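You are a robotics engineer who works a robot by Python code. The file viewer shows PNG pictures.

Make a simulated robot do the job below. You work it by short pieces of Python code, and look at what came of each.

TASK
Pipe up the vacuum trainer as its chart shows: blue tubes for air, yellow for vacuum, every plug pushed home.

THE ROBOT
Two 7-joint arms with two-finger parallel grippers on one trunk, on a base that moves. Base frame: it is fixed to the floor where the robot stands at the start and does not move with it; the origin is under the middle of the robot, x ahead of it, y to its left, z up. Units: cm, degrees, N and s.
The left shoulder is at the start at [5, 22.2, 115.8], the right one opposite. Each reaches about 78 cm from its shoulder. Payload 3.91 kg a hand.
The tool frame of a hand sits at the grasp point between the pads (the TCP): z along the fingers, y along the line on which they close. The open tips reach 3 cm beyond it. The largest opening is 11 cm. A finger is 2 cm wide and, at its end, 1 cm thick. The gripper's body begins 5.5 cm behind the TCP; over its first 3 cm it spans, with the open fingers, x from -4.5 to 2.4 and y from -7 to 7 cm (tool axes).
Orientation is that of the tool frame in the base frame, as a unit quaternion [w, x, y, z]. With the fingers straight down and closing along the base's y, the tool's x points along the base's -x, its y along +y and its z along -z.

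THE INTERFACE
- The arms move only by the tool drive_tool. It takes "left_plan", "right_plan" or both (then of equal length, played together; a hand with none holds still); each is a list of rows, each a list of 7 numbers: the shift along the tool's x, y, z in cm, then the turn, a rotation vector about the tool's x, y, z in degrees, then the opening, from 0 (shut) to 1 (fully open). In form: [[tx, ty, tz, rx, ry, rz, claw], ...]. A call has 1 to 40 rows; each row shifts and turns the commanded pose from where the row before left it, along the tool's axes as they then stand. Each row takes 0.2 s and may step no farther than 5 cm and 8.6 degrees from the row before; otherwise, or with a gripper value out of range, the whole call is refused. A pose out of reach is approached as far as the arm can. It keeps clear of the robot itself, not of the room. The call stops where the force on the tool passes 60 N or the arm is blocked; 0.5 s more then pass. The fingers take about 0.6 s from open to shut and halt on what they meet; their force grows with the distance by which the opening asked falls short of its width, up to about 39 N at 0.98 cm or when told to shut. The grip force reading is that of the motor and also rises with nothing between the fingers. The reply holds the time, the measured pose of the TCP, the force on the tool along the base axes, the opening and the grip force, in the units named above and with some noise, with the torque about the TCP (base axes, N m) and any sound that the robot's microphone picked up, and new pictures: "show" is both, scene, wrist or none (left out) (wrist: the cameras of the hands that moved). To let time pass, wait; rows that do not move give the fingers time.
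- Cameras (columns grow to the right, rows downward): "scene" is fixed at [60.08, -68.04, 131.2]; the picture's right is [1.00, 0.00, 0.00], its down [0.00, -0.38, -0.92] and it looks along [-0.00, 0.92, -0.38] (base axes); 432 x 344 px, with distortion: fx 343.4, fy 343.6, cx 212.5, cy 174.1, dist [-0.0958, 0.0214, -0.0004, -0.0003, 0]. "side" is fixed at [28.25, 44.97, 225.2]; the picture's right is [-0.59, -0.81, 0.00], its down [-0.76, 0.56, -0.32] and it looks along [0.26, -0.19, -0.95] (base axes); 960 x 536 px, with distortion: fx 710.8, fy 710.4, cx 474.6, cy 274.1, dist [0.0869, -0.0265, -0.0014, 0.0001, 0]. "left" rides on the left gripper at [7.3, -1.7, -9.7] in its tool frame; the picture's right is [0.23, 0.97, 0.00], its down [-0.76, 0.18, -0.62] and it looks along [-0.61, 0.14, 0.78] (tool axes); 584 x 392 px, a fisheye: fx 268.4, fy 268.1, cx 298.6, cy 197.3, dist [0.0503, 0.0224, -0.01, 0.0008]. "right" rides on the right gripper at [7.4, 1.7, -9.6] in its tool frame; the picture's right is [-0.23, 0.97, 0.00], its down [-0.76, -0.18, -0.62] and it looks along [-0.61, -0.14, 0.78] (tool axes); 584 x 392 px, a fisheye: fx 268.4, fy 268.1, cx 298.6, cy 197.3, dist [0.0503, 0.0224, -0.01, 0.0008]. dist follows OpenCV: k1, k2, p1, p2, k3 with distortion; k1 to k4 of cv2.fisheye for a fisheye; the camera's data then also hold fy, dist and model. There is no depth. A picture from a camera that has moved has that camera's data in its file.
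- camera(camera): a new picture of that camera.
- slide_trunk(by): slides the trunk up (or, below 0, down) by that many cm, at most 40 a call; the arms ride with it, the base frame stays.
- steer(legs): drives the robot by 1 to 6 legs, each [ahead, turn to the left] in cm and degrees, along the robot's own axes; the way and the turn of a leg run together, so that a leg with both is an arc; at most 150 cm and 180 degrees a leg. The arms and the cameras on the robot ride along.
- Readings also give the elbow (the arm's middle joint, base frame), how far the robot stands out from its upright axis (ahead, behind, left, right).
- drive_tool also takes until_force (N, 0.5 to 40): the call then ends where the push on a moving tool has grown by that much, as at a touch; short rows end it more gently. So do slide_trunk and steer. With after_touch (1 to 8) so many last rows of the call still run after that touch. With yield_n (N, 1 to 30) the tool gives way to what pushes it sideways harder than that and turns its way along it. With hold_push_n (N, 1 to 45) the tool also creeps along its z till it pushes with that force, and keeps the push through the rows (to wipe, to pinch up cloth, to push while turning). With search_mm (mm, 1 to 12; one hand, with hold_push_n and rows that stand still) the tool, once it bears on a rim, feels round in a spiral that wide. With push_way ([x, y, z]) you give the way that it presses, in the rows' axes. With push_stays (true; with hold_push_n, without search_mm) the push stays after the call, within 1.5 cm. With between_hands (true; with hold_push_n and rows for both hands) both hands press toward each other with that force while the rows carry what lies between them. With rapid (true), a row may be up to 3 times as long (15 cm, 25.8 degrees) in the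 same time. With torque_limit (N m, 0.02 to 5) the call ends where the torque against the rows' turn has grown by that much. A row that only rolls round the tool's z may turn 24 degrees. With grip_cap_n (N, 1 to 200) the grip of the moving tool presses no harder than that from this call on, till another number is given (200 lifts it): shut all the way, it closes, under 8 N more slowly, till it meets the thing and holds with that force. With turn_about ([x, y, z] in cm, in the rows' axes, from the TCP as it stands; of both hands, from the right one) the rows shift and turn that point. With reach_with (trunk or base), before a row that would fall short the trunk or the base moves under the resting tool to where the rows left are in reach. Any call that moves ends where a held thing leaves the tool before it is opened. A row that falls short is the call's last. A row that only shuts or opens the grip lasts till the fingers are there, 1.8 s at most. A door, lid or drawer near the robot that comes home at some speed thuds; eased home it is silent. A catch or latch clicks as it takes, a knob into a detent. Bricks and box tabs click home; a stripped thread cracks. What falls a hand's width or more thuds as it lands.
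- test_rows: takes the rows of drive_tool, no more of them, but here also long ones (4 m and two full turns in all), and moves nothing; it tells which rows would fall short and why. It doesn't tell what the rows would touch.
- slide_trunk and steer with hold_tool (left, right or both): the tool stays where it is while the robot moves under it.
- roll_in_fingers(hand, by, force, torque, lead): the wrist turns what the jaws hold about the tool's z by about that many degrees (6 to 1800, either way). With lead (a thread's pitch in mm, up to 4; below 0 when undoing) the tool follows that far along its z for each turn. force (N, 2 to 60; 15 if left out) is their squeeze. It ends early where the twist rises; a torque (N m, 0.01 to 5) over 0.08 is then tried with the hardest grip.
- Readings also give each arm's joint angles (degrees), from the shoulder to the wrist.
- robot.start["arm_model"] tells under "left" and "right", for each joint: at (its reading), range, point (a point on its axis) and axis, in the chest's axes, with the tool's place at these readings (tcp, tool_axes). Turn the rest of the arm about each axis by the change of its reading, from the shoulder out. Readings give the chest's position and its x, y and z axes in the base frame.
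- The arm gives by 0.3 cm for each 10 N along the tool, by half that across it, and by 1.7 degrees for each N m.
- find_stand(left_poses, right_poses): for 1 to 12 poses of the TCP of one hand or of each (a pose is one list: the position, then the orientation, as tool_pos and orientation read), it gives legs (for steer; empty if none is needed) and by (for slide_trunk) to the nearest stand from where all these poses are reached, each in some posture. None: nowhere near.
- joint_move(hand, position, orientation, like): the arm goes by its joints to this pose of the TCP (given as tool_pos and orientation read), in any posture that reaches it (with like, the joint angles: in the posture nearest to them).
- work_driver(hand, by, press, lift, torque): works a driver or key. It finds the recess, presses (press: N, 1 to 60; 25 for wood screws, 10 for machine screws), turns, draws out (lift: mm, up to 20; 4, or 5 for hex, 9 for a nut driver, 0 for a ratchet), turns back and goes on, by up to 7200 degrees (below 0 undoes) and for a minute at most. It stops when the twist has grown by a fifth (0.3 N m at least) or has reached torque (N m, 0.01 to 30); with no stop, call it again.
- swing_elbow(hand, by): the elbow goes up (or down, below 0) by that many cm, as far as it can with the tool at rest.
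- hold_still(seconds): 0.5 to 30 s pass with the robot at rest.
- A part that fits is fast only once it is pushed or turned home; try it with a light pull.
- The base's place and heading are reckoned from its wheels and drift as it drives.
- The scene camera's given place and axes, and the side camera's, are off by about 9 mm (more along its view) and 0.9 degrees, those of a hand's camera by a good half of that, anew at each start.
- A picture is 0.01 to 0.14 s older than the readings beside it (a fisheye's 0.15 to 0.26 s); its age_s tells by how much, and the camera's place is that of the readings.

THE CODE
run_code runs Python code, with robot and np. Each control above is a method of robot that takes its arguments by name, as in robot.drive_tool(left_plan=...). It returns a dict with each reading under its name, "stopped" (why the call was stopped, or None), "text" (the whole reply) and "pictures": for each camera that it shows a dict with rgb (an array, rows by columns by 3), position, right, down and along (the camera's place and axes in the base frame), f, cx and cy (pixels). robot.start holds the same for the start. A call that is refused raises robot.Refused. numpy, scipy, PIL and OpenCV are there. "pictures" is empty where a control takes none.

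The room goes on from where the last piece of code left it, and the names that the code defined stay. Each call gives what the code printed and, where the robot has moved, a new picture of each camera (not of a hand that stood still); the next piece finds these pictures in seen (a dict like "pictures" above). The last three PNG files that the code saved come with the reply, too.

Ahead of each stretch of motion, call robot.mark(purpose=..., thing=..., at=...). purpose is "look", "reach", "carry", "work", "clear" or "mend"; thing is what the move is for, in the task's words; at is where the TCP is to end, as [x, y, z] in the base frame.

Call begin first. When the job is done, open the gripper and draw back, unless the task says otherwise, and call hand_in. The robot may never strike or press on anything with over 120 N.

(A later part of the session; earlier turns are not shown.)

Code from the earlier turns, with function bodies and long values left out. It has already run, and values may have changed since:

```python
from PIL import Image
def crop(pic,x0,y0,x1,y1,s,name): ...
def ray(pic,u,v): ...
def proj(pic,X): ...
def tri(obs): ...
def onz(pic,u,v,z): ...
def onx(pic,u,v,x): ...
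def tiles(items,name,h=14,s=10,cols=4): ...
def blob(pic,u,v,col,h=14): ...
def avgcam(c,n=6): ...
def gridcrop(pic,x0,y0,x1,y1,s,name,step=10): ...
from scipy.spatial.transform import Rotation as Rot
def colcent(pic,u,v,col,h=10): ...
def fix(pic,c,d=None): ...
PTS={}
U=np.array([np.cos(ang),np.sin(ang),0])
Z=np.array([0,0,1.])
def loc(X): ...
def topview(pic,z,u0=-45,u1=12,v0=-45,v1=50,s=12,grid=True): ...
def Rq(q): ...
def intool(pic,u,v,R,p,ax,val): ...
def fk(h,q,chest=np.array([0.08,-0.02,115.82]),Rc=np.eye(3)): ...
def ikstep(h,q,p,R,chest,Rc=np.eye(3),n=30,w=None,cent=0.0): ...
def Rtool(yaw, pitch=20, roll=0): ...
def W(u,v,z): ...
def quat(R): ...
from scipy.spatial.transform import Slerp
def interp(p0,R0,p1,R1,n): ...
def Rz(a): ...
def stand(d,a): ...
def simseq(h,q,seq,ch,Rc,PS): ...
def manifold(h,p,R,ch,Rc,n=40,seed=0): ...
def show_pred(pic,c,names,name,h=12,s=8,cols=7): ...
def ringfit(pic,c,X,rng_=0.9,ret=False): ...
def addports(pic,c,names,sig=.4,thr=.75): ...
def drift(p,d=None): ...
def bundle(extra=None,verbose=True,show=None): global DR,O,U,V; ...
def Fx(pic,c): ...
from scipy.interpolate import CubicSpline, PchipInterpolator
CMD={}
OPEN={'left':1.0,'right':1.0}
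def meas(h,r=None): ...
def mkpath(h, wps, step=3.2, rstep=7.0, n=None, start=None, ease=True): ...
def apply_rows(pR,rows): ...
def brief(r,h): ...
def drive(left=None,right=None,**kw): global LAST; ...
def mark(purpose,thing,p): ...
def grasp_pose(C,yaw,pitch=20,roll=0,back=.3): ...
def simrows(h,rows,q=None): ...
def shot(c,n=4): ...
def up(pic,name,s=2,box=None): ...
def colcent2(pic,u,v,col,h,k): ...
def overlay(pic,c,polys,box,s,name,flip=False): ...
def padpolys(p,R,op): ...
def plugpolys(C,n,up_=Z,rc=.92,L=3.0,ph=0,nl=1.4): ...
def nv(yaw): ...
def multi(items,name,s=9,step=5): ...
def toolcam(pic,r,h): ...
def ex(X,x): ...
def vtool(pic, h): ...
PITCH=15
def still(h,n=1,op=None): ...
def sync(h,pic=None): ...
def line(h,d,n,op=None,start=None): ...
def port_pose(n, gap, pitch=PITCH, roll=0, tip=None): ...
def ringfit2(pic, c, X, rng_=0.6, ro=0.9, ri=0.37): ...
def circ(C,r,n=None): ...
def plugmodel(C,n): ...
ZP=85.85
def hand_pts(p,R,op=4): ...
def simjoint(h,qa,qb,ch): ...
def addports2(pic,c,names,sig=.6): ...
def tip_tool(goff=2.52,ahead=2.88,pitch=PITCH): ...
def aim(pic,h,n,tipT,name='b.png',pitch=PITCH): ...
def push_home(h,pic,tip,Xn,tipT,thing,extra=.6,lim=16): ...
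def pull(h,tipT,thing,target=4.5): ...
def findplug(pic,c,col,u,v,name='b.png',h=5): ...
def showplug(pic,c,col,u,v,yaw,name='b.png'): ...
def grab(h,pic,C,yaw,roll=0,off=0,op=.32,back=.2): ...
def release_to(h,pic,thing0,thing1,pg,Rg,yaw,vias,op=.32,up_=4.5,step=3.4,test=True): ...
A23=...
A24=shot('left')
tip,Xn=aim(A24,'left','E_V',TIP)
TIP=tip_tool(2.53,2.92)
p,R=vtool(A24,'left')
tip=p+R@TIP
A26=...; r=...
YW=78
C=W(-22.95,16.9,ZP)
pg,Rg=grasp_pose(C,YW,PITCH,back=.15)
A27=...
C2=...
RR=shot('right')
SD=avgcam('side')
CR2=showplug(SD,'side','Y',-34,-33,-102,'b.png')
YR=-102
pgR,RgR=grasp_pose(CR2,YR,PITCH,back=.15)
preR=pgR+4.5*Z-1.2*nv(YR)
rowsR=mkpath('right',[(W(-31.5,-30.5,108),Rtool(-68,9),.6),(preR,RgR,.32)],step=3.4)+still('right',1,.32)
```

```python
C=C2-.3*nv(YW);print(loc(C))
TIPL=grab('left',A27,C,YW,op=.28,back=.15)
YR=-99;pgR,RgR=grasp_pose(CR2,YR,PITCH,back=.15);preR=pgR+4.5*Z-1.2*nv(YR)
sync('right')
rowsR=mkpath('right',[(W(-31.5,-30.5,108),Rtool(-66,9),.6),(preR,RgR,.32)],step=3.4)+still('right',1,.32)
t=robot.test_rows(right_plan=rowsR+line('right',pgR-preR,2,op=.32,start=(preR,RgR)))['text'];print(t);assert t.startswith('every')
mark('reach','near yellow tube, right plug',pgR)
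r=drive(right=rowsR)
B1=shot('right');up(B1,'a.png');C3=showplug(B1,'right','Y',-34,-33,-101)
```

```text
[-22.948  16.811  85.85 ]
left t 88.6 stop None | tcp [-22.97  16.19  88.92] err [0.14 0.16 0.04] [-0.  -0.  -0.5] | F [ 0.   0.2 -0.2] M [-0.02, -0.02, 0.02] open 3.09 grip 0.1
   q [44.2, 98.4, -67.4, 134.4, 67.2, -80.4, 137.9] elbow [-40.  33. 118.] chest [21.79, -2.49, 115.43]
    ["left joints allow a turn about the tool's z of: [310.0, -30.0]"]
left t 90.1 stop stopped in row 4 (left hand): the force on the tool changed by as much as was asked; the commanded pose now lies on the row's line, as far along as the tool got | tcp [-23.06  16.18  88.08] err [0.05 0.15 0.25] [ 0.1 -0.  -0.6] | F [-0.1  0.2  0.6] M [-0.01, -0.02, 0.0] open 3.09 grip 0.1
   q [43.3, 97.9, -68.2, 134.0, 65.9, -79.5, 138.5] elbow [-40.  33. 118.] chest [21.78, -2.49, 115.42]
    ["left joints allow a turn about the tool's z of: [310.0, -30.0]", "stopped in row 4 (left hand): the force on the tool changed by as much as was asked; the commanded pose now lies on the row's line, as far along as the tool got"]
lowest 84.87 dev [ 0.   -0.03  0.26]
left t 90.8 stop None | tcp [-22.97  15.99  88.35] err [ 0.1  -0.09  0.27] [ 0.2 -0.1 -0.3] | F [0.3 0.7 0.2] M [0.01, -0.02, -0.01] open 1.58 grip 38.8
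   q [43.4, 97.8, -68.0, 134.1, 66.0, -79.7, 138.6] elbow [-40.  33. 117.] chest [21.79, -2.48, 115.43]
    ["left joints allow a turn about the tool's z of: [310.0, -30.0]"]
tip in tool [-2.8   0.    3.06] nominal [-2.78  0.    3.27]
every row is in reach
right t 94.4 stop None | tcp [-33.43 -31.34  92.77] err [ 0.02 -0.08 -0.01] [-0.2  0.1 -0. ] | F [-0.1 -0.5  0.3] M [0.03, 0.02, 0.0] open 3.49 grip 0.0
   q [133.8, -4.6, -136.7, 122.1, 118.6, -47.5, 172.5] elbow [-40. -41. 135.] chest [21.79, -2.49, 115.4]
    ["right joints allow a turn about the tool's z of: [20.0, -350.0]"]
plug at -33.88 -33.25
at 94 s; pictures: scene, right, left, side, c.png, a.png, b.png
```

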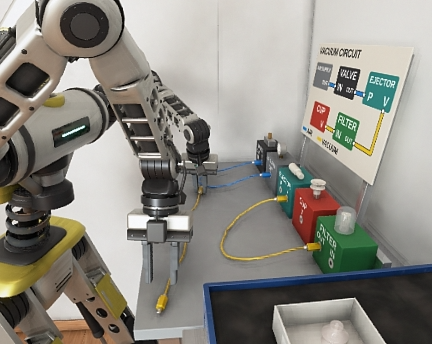

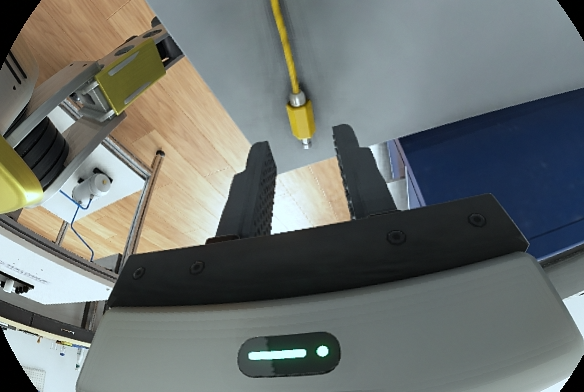

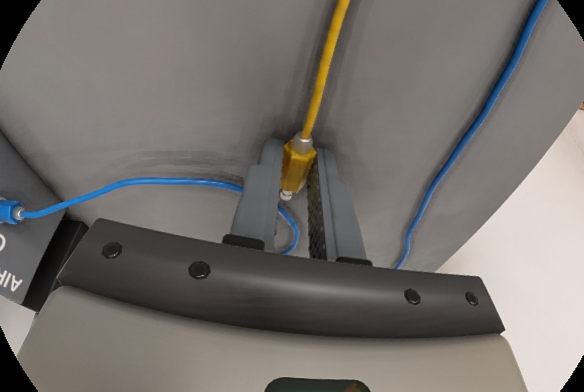

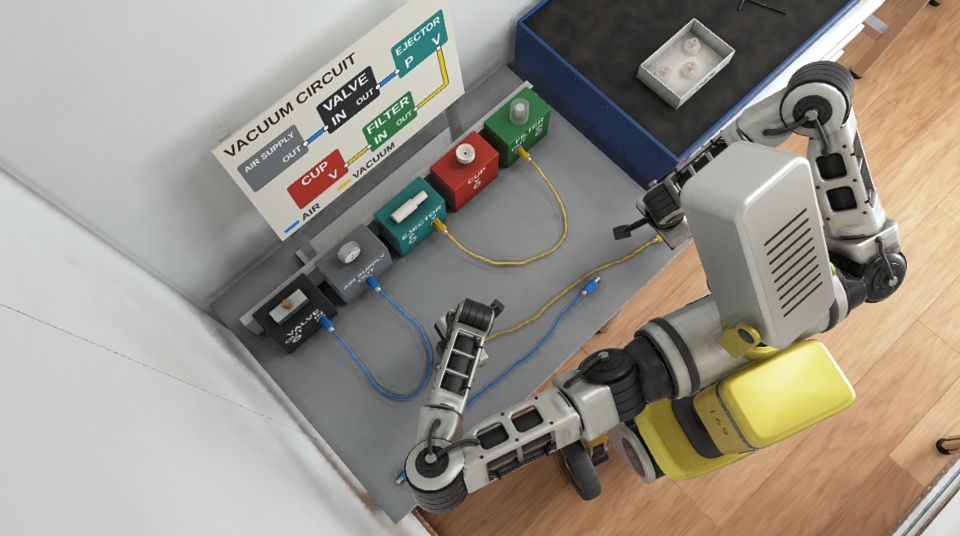

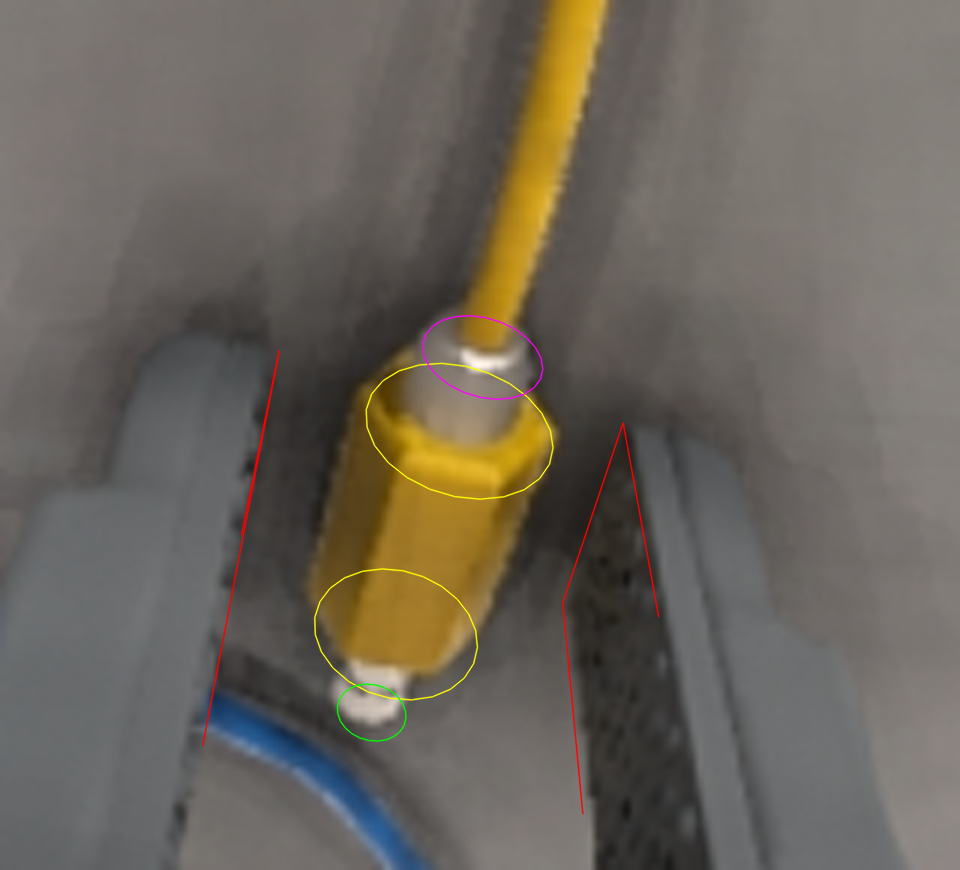

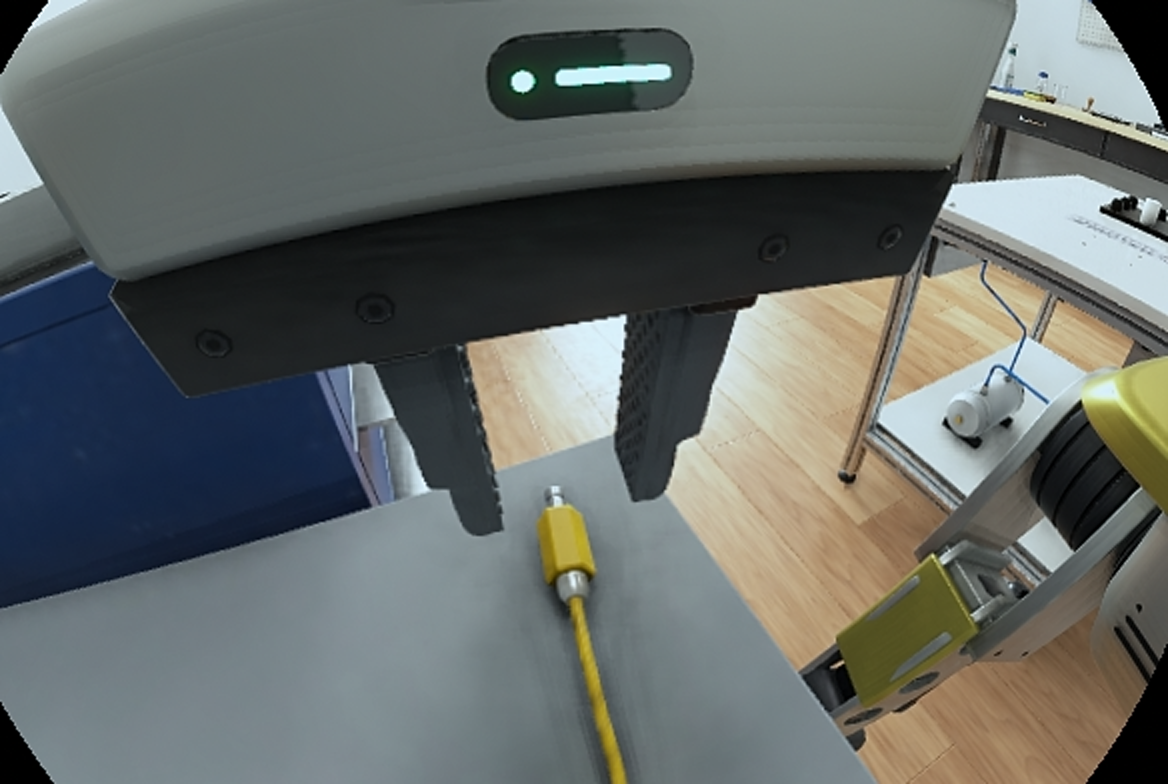

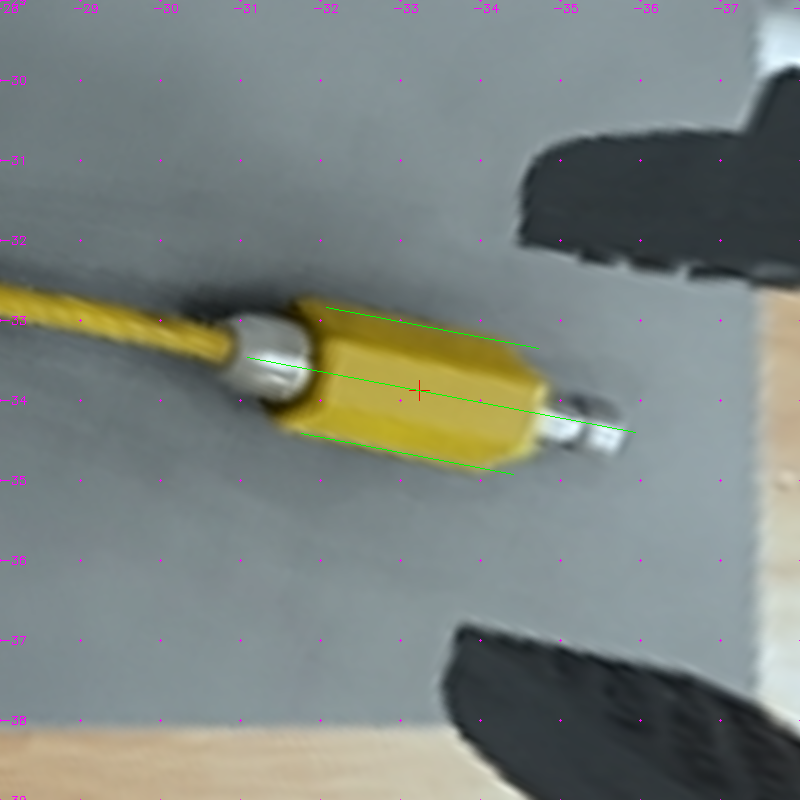

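```python
ZT=84.97
C=C3-.3*nv(-101);print(loc(C))
TIPR=grab('right',B1,C,-99.5,back=.15)
def mkpathT(h,wps,T,N,start=None):
    p0,R0=start or CMD[h]
    P=np.array([p0]+[w[0] for w in wps]);Rs=[R0]+[w[1] for w in wps];Op=[OPEN[h]]+[w[2] for w in wps]
    sp=PchipInterpolator(T,P);sr=Slerp(T,Rot.from_matrix(Rs))
    w=np.ones(N);w[0]=w[-1]=.4;w[1]=w[-2]=.8
    rows=[];p,R=p0,R0
    for ti in np.clip(np.cumsum(w)/w.sum()*T[-1],0,T[-1]):
        pn,Rn=sp(ti),sr(ti).as_matrix()
        rows.append([*map(float,R.T@(pn-p)),*map(float,Rot.from_matrix(R.T@Rn).as_rotvec(degrees=True)),float(np.interp(ti,T,Op))]);p,R=pn,Rn
    return rows
TIPL=tip_tool(2.52,2.92);TIPR=tip_tool(2.52,2.9)
piL,Ri=port_pose('C_V',1.5,tip=TIPL);piR,_=port_pose('F_IN',1.5,tip=TIPR)
sync('left');sync('right')
T=[0,3,8.5,14,16]
rowsL=mkpathT('left',[(W(-21.3,13.5,93.5),Rtool(68,PITCH),0),(W(-14,3,97),Rtool(40,PITCH),0),(W(-8,-9,94.5),Rtool(10,PITCH),0),(piL,Ri,0)],T,20)+still('left',1,0)
rowsR=mkpathT('right',[(W(-30,-31.5,93.5),Rtool(-86,PITCH),0),(W(-17.5,-31,97),Rtool(-48,PITCH),0),(W(-8.5,-30.3,94.5),Rtool(-10,PITCH),0),(piR,Ri,0)],T,20)+still('right',1,0)
print(robot.test_rows(left_plan=rowsL+line('left',3.5*U,1,start=(piL,Ri)),right_plan=rowsR+line('right',3.5*U,1,start=(piR,Ri)))['text'])
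a,b=CMD['left'],CMD['right']
for x,y in zip(rowsL,rowsR):
    a=apply_rows(a,[x]);b=apply_rows(b,[y])
    fa=a[0]+a[1]@tip_tool(2.52,-2.1);fb=b[0]+b[1]@tip_tool(2.52,-2.1);print(np.linalg.norm(fa-fb).round(1),end=' ')
simrows('right',rowsR)
```

```text
[-33.828 -32.953  85.85 ]
right t 95.7 stop None | tcp [-33.43 -32.07  88.94] err [0.26 0.09 0.06] [-0.1  0.1  0.1] | F [ 0.5  0.5 -0.2] M [0.03, -0.03, 0.01] open 3.49 grip 0.0
   q [132.7, -12.8, -144.6, 120.9, 120.2, -36.7, 172.1] elbow [-39. -38. 133.] chest [21.85, -2.37, 115.26]
    ["right joints allow a turn about the tool's z of: [0.0, -350.0]"]
right t 97.2 stop stopped in row 4 (right hand): the force on the tool changed by as much as was asked; the commanded pose now lies on the row's line, as far along as the tool got | tcp [-33.44 -31.94  88.08] err [0.26 0.22 0.25] [-0.1  0.1  0.1] | F [-0.6 -0.6 -1.4] M [0.0, -0.01, -0.03] open 3.49 grip 0.2
   q [132.0, -14.8, -145.9, 120.4, 120.3, -34.7, 172.5] elbow [-38. -36. 133.] chest [21.85, -2.43, 115.26]
    ["right joints allow a turn about the tool's z of: [0.0, -350.0]", "stopped in row 4 (right hand): the force on the tool changed by as much as was asked; the commanded pose now lies on the row's line, as far along as the tool got"]
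lowest 85.05 dev [ 0.32  0.04 -0.02]
right t 97.8 stop None | tcp [-33.44 -31.94  88.08] err [ 0.16 -0.08 -0.19] [-0.1  0.   0.1] | F [-0.5  0.5 -1.1] M [0.0, 0.02, -0.02] open 1.54 grip 39.5
   q [132.0, -14.8, -145.9, 120.4, 120.3, -34.7, 172.5] elbow [-38. -36. 133.] chest [21.85, -2.44, 115.26]
    ["right joints allow a turn about the tool's z of: [0.0, -350.0]"]
tip in tool [-3.11  0.    3.34] nominal [-2.78  0.    3.27]
every row is in reach
45.9 45.3 44.4 43.3 42.1 40.6 38.8 37.0 35.1 33.2 31.4 29.6 27.6 25.7 23.8 22.1 20.7 19.4 18.4 18.0 18.0 2 [-32. -32.  92.] [ 136.   -9. -141.  120.  121.  -42.  161.] [-40. -39. 135.] 0.0
5 [-27. -31.  95.] [ 135.   -4. -137.  113.  120.  -49.  142.] [-40. -41. 135.] 0.0
8 [-21. -31.  97.] [ 130.   -2. -135.  101.  117.  -54.  118.] [-39. -43. 133.] 0.0
11 [-15. -31.  97.] [ 123.   -1. -132.   90.  114.  -55.   96.] [-37. -44. 131.] 0.0
14 [-11. -31.  96.] [ 116.   -0. -130.   81.  111.  -55.   73.] [-36. -45. 127.] 0.0
17 [ -7. -30.  94.] [ 107.   -2. -127.   67.  111.  -55.   49.] [-34. -45. 123.] 0.0
20 [ -5. -30.  92.] [ 103.   -3. -125.   59.  111.  -55.   39.] [-33. -44. 121.] 0.0
at 98 s; pictures: scene, right, side, c.png
```

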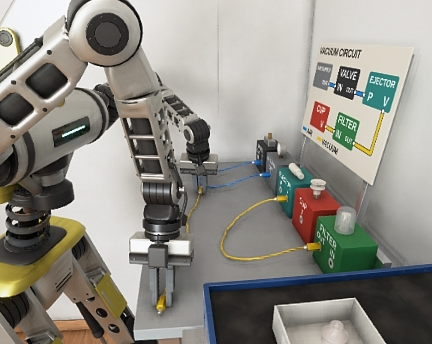

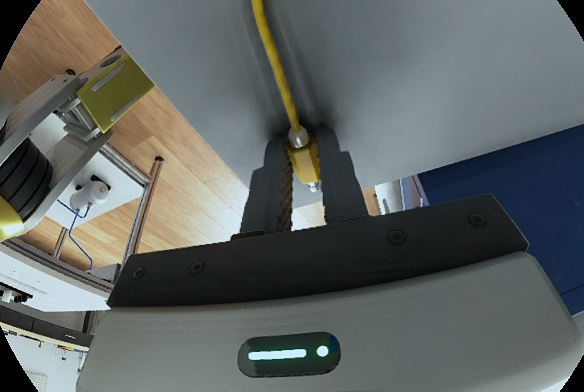

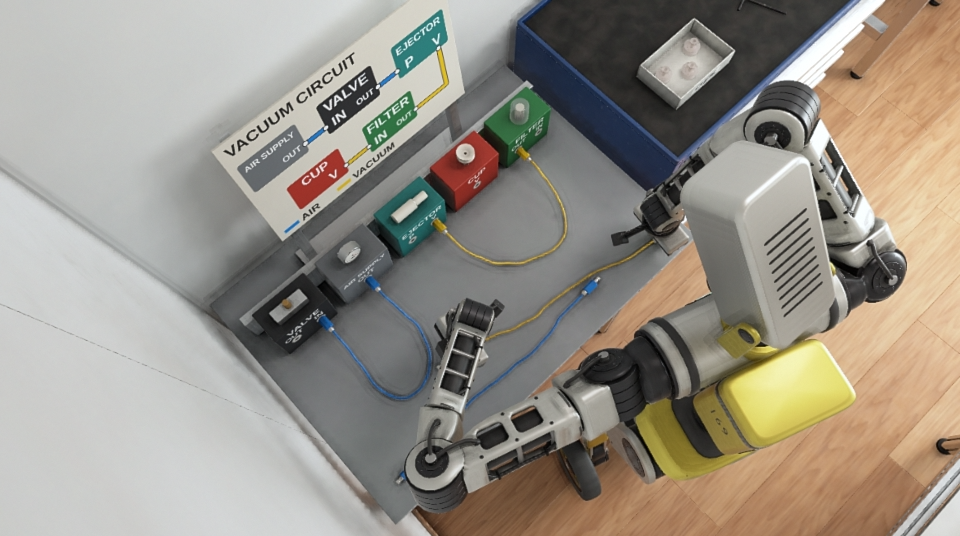

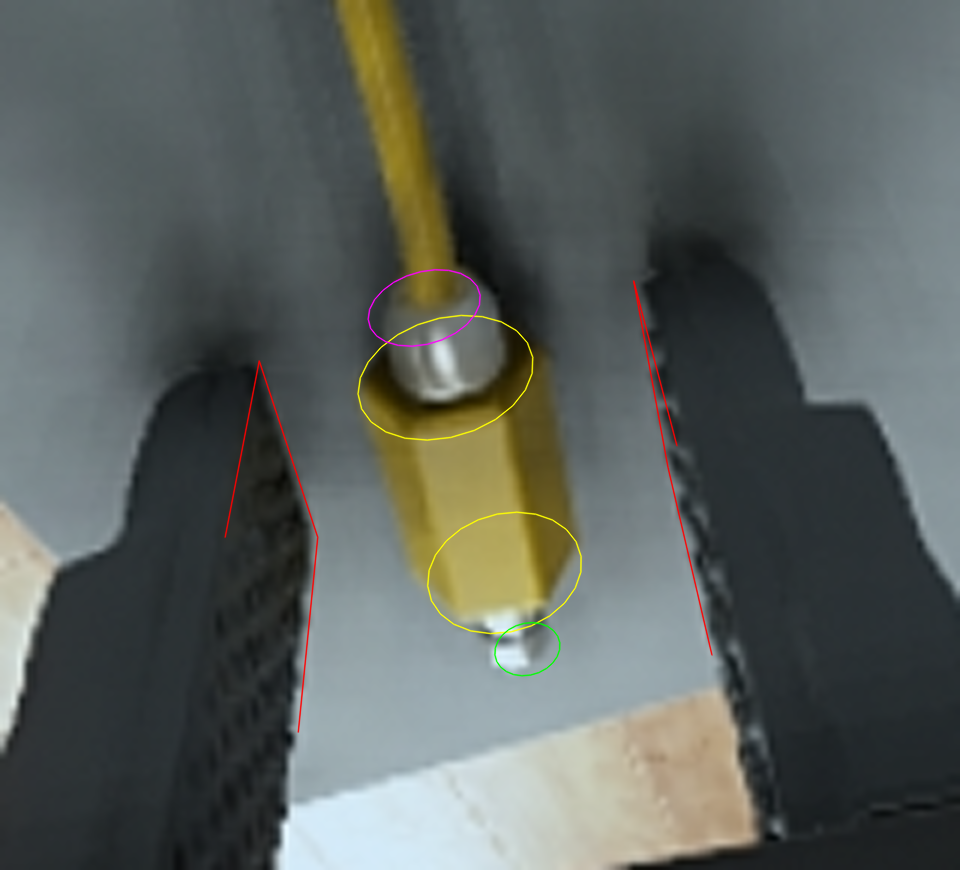

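```python
TIPR=tip_tool(2.5,3.3);piR,_=port_pose('F_IN',1.5,tip=TIPR)
rowsR=mkpathT('right',[(W(-30,-31.5,93.5),Rtool(-86,PITCH),0),(W(-17.5,-31,97),Rtool(-48,PITCH),0),(W(-8.8,-30.3,94.5),Rtool(-10,PITCH),0),(piR,Ri,0)],T,20)+still('right',1,0)
mark('carry','near yellow tube to CUP V and FILTER IN',piL)
r=drive(left=rowsL,right=rowsR)
A28=shot('left');tipL,XnL=aim(A28,'left','C_V',TIPL,'a.png')
B2=shot('right');tipR,XnR=aim(B2,'right','F_IN',TIPR,'b.png');up(B2,'c.png')
```

```text
left t 102.4 stop None | tcp [ -5.15 -12.13  92.18] err [-0.09 -0.12  0.01] [ 0.1 -0.1 -0.3] | F [-0.1 -0.2 -1.1] M [0.0, 0.0, 0.01] open 1.58 grip 38.7
   q [65.7, 39.6, -65.9, 97.1, 58.1, -94.5, 68.0] elbow [-21.  14. 106.] chest [21.85, -2.44, 115.27]
    ["left joints allow a turn about the tool's z of: [250.0, -120.0]", "right joints allow a turn about the tool's z of: [140.0, -210.0]"]
right t 102.4 stop None | tcp [ -5.28 -30.09  92.22] err [ 0.15 -0.11  0.07] [ 0.2 -0.2  0.1] | F [ 0.4 -0.2 -0.2] M [0.02, -0.03, 0.05] open 1.54 grip 39.4
   q [101.5, -1.8, -122.5, 61.1, 107.1, -56.3, 40.8] elbow [-33. -45. 120.] chest [21.85, -2.44, 115.27]
    ["left joints allow a turn about the tool's z of: [250.0, -120.0]", "right joints allow a turn about the tool's z of: [140.0, -210.0]"]
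tip [ -1.51 -12.15  89.76] port seen [  0.01 -12.03  89.71] model [  0.01 -12.01  89.74] score 58
tip [ -1.49 -30.23  89.8 ] port seen [  0.01 -30.21  89.59] model [  0.01 -29.98  89.74] score 42
at 102 s; pictures: scene, right, left, side, a.png, b.png, c.png
```

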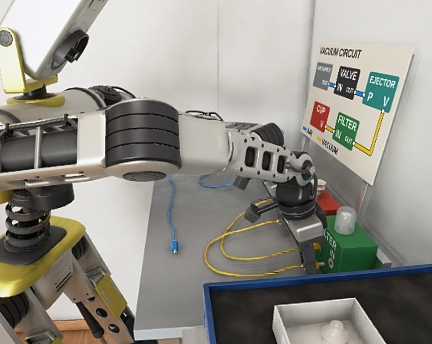

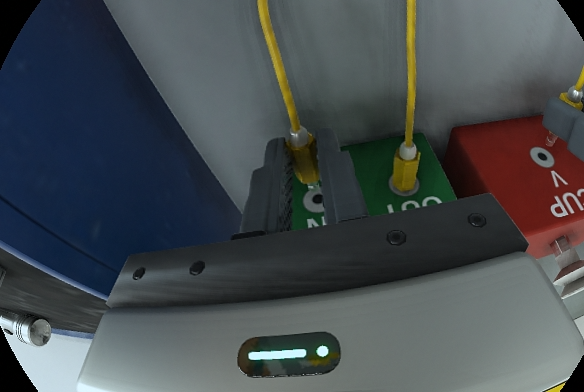

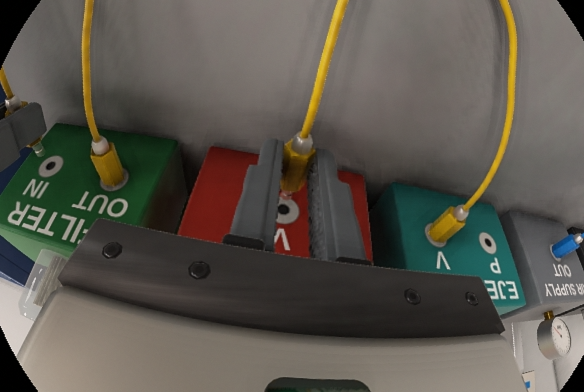

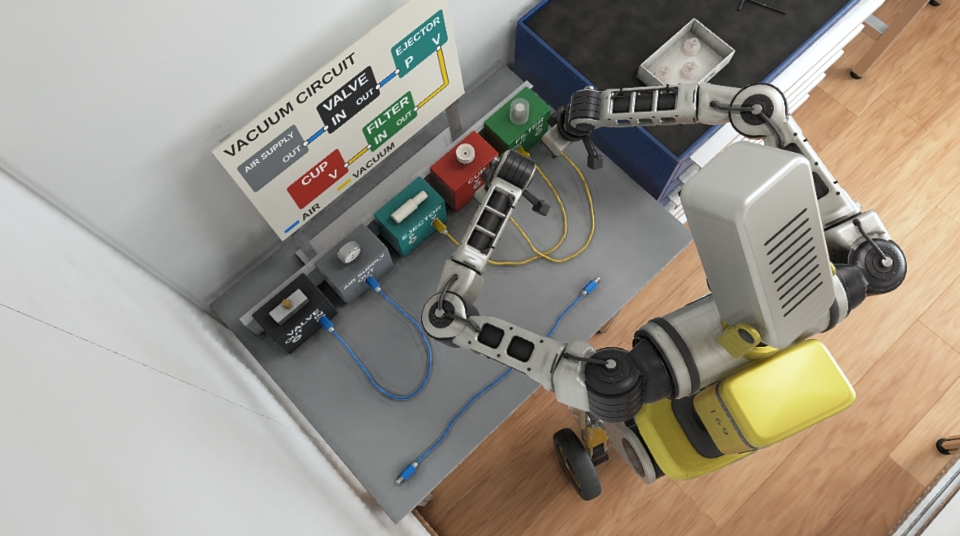

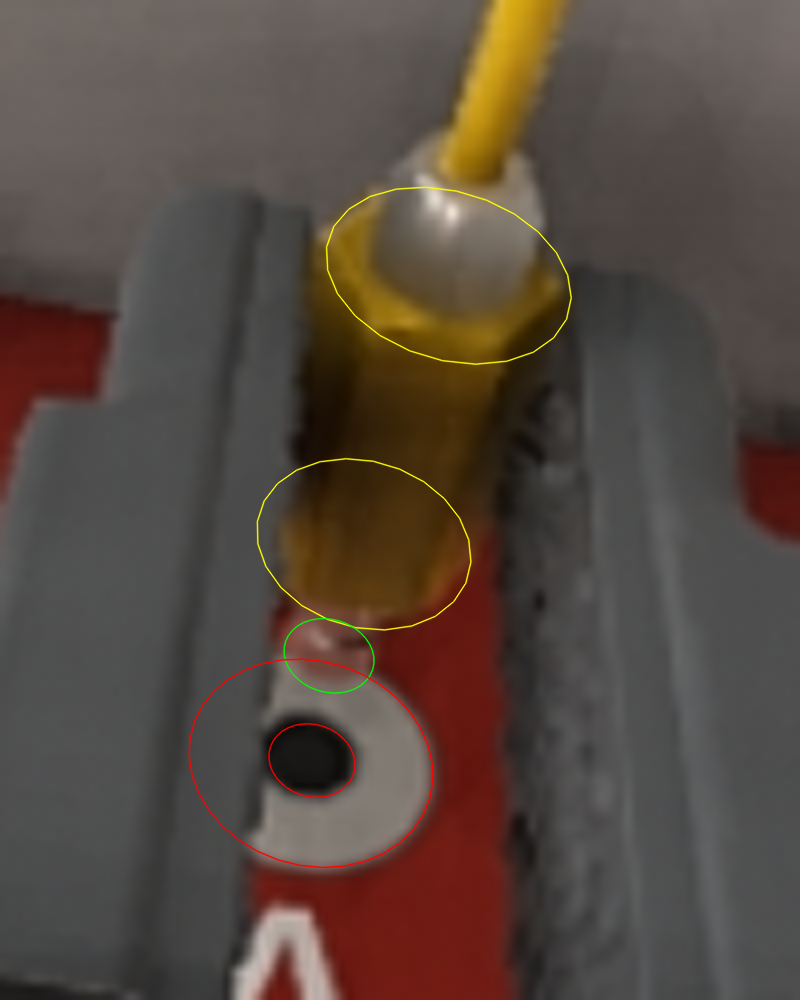

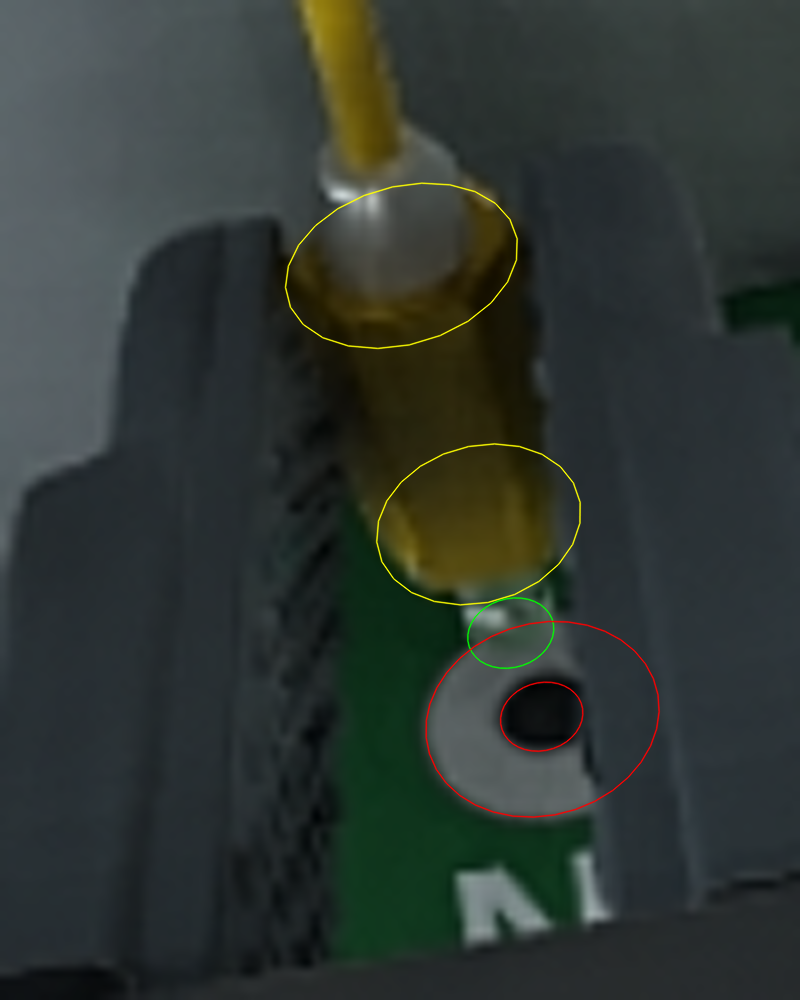

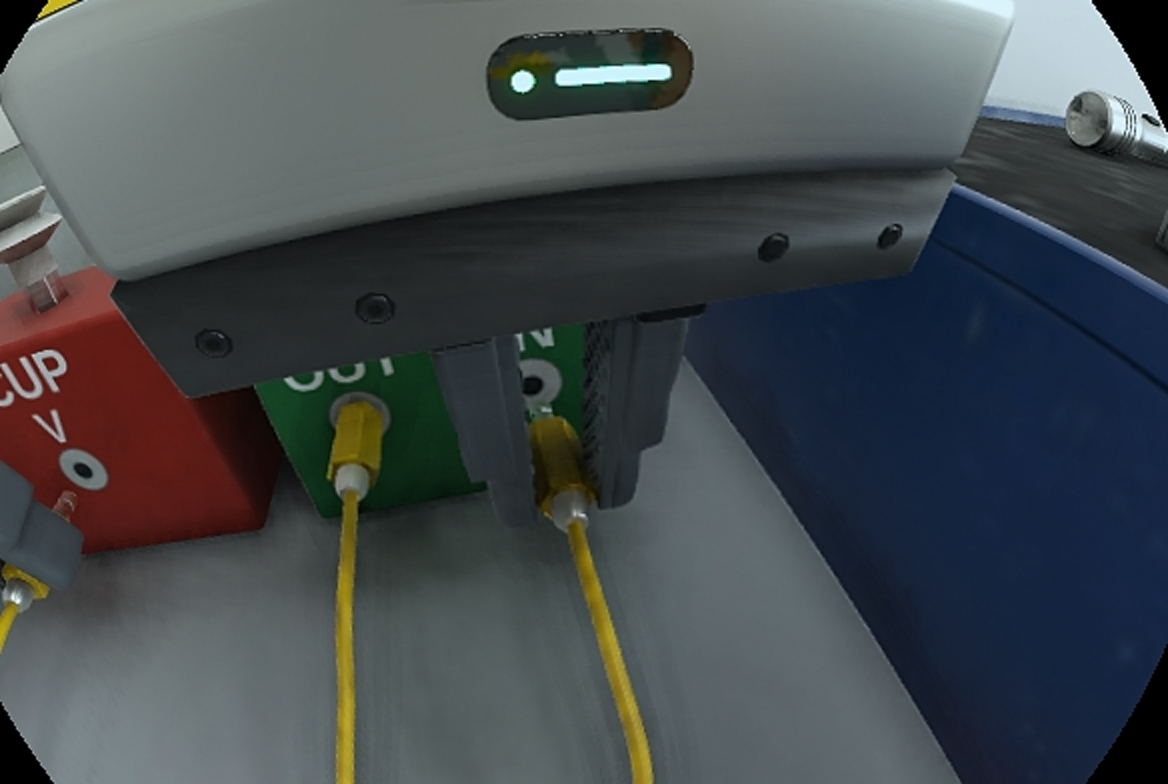

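```python
p,R=vtool(B2,'right');ax=R@(Rtool(0).T@U)
uv,b,XnF=ringfit2(A28,'left',PTS['F_IN'],rng_=.42,ro=1.02,ri=.36);print(loc(XnF))
overlay(A28,'left',[(circ(XnF,1.02),(255,0,0)),(circ(XnF-1.5*U,.35),(0,255,255)),(np.array([XnF,XnF-6*U]),(0,255,255)),(circ(tipR,.35),(0,255,0))],(0,85,80,185),10,'a.png')
r,A29=push_home('left',A28,tipL,XnL,TIPL,'push the yellow plug into CUP V',extra=.5)
if 'snap' in r['text']:
    r,A30=pull('left',TIPL,'light pull on the yellow plug in CUP V')
```

```text
[  0.015 -30.012  89.739]
left t 105.2 stop None | tcp [ -2.34 -11.94  92.31] err [-0.66  0.09  0.17] [-0.1  0.6 -0.2] | F [-12.9   2.7   2.4] M [0.03, 0.14, 0.05] open 1.58 grip 38.7
   q [67.2, 37.3, -65.5, 88.9, 58.5, -92.9, 62.6] elbow [-21.  13. 106.] chest [21.68, -2.44, 115.4]
    ["left joints allow a turn about the tool's z of: [240.0, -170.0]", 'heard: snap']
tip [  1.2  -12.    89.73]
left t 106.1 stop None | tcp [ -2.37 -11.94  92.23] err [ 0.81 -0.01 -0.08] [-0.1 -1.3  0.2] | F [ 5.7 -1.4  1.9] M [0.0, -0.19, -0.06] open 1.58 grip 39.1
   q [66.7, 37.9, -65.4, 90.6, 57.5, -92.6, 63.6] elbow [-21.  13. 106.] chest [21.85, -2.5, 115.44]
    ['left_mean force: [4.68, -0.75, 1.73]', 'right_mean force: [-0.36, 0.0, 0.01]', "left joints allow a turn about the tool's z of: [240.0, -170.0]"]
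tip [  1.3  -12.06  89.79] pull 4.6
at 106 s; pictures: scene, left, side, a.png, b.png
```

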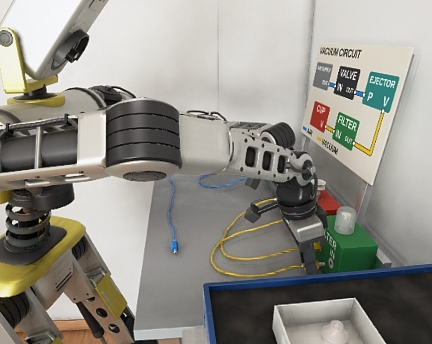

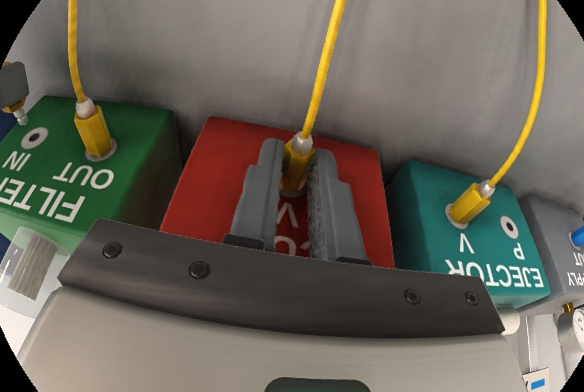

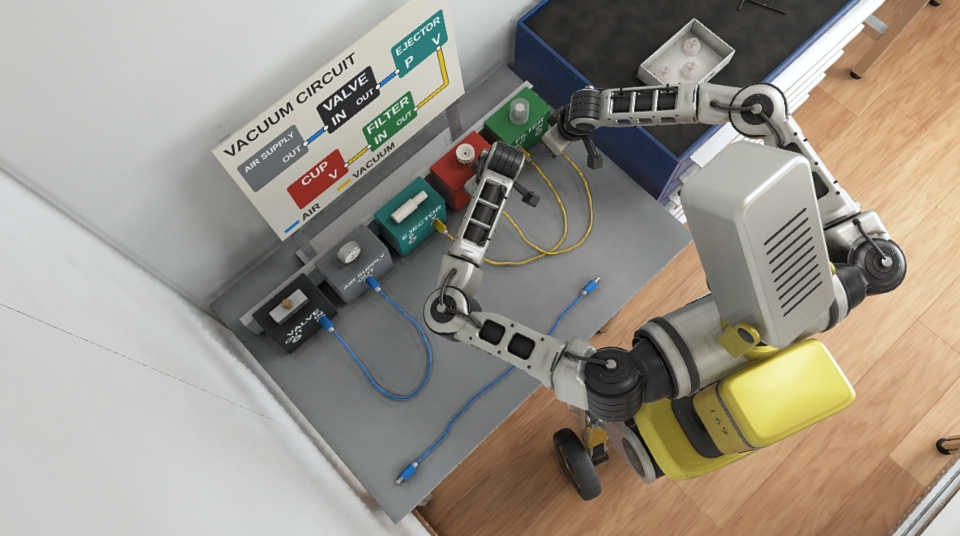

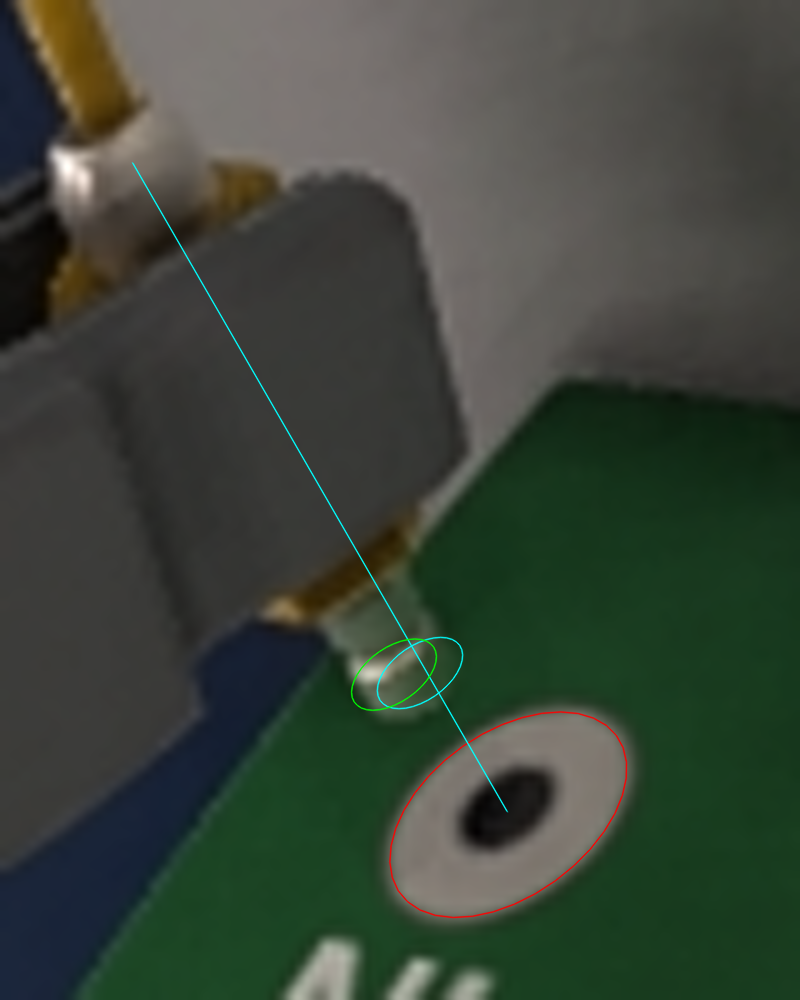

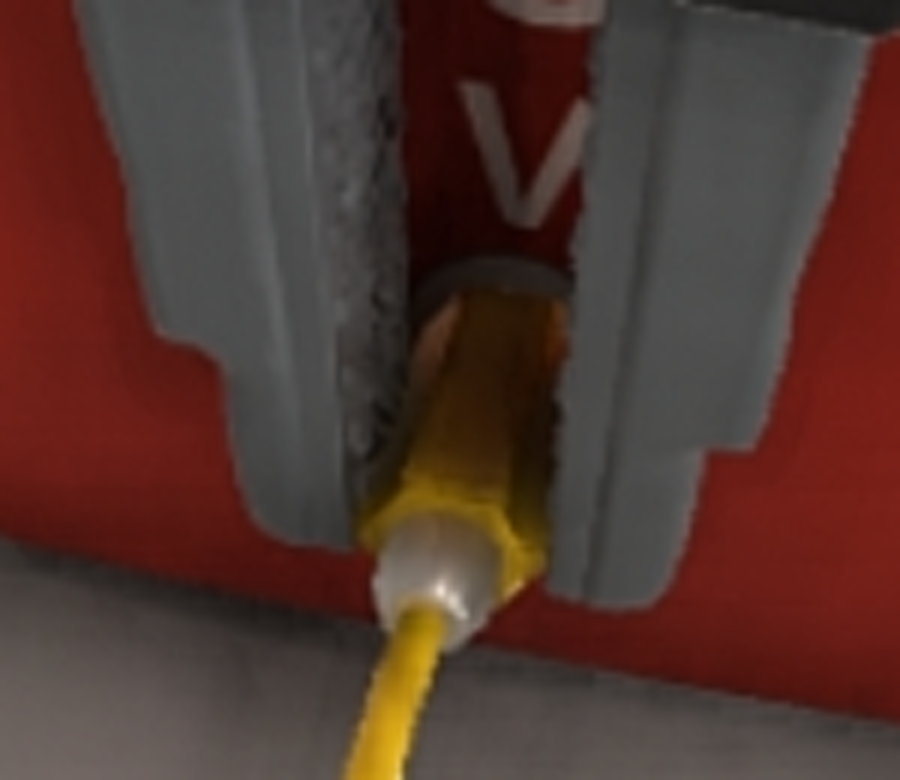

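```python
mark('clear','yellow plug in CUP V',meas('left')[0])
r=drive(left=still('left',1,.32))
B3=shot('right');tipR,XnR=aim(B3,'right','F_IN',TIPR,'a.png')
r,B4=push_home('right',B3,tipR,XnR,TIPR,'push the yellow plug into FILTER IN',extra=.5)
if 'snap' in r['text']:
    r,B5=pull('right',TIPR,'light pull on the yellow plug in FILTER IN')
A31=shot('left');up(A31,'c.png',s=6,box=(0,60,160,200))
```

```text
left t 107.1 stop None | tcp [ -2.4  -11.89  92.22] err [-0.03  0.05 -0.01] [0. 0. 0.] | F [ 0.1  0.6 -0.4] M [-0.01, -0.03, -0.01] open 3.53 grip 0.1
   q [66.6, 38.0, -65.4, 90.8, 57.5, -92.6, 63.7] elbow [-21.  13. 106.] chest [21.8, -2.49, 115.44]
    ['left_mean force: [0.01, 0.15, -0.05]', 'right_mean force: [-0.19, -0.03, -0.25]', "left joints allow a turn about the tool's z of: [240.0, -170.0]"]
tip [ -1.49 -30.25  89.82] port seen [  0.01 -30.21  89.66] model [  0.01 -29.98  89.74] score 42
right t 109.4 stop stopped in row 9 (right hand): the force on the tool changed by as much as was asked; the commanded pose now lies on the row's line, as far along as the tool got | tcp [ -3.5  -29.92  92.06] err [-1.45  0.28 -0.01] [ 0.  -0.3 -0. ] | F [ 0.1 -0.9  2.1] M [-0.01, -0.13, -0.03] open 1.54 grip 39.6
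   q [98.6, -4.6, -120.7, 52.7, 107.6, -58.7, 36.5] elbow [-33. -43. 119.] chest [21.79, -2.32, 115.36]
    ["right joints allow a turn about the tool's z of: [140.0, -210.0]", "stopped in row 9 (right hand): the force on the tool changed by as much as was asked; the commanded pose now lies on the row's line, as far along as the tool got"]
tip [  0.34 -30.15  89.69]
at 109 s; pictures: scene, right, left, side, a.png, b.png, c.png
```

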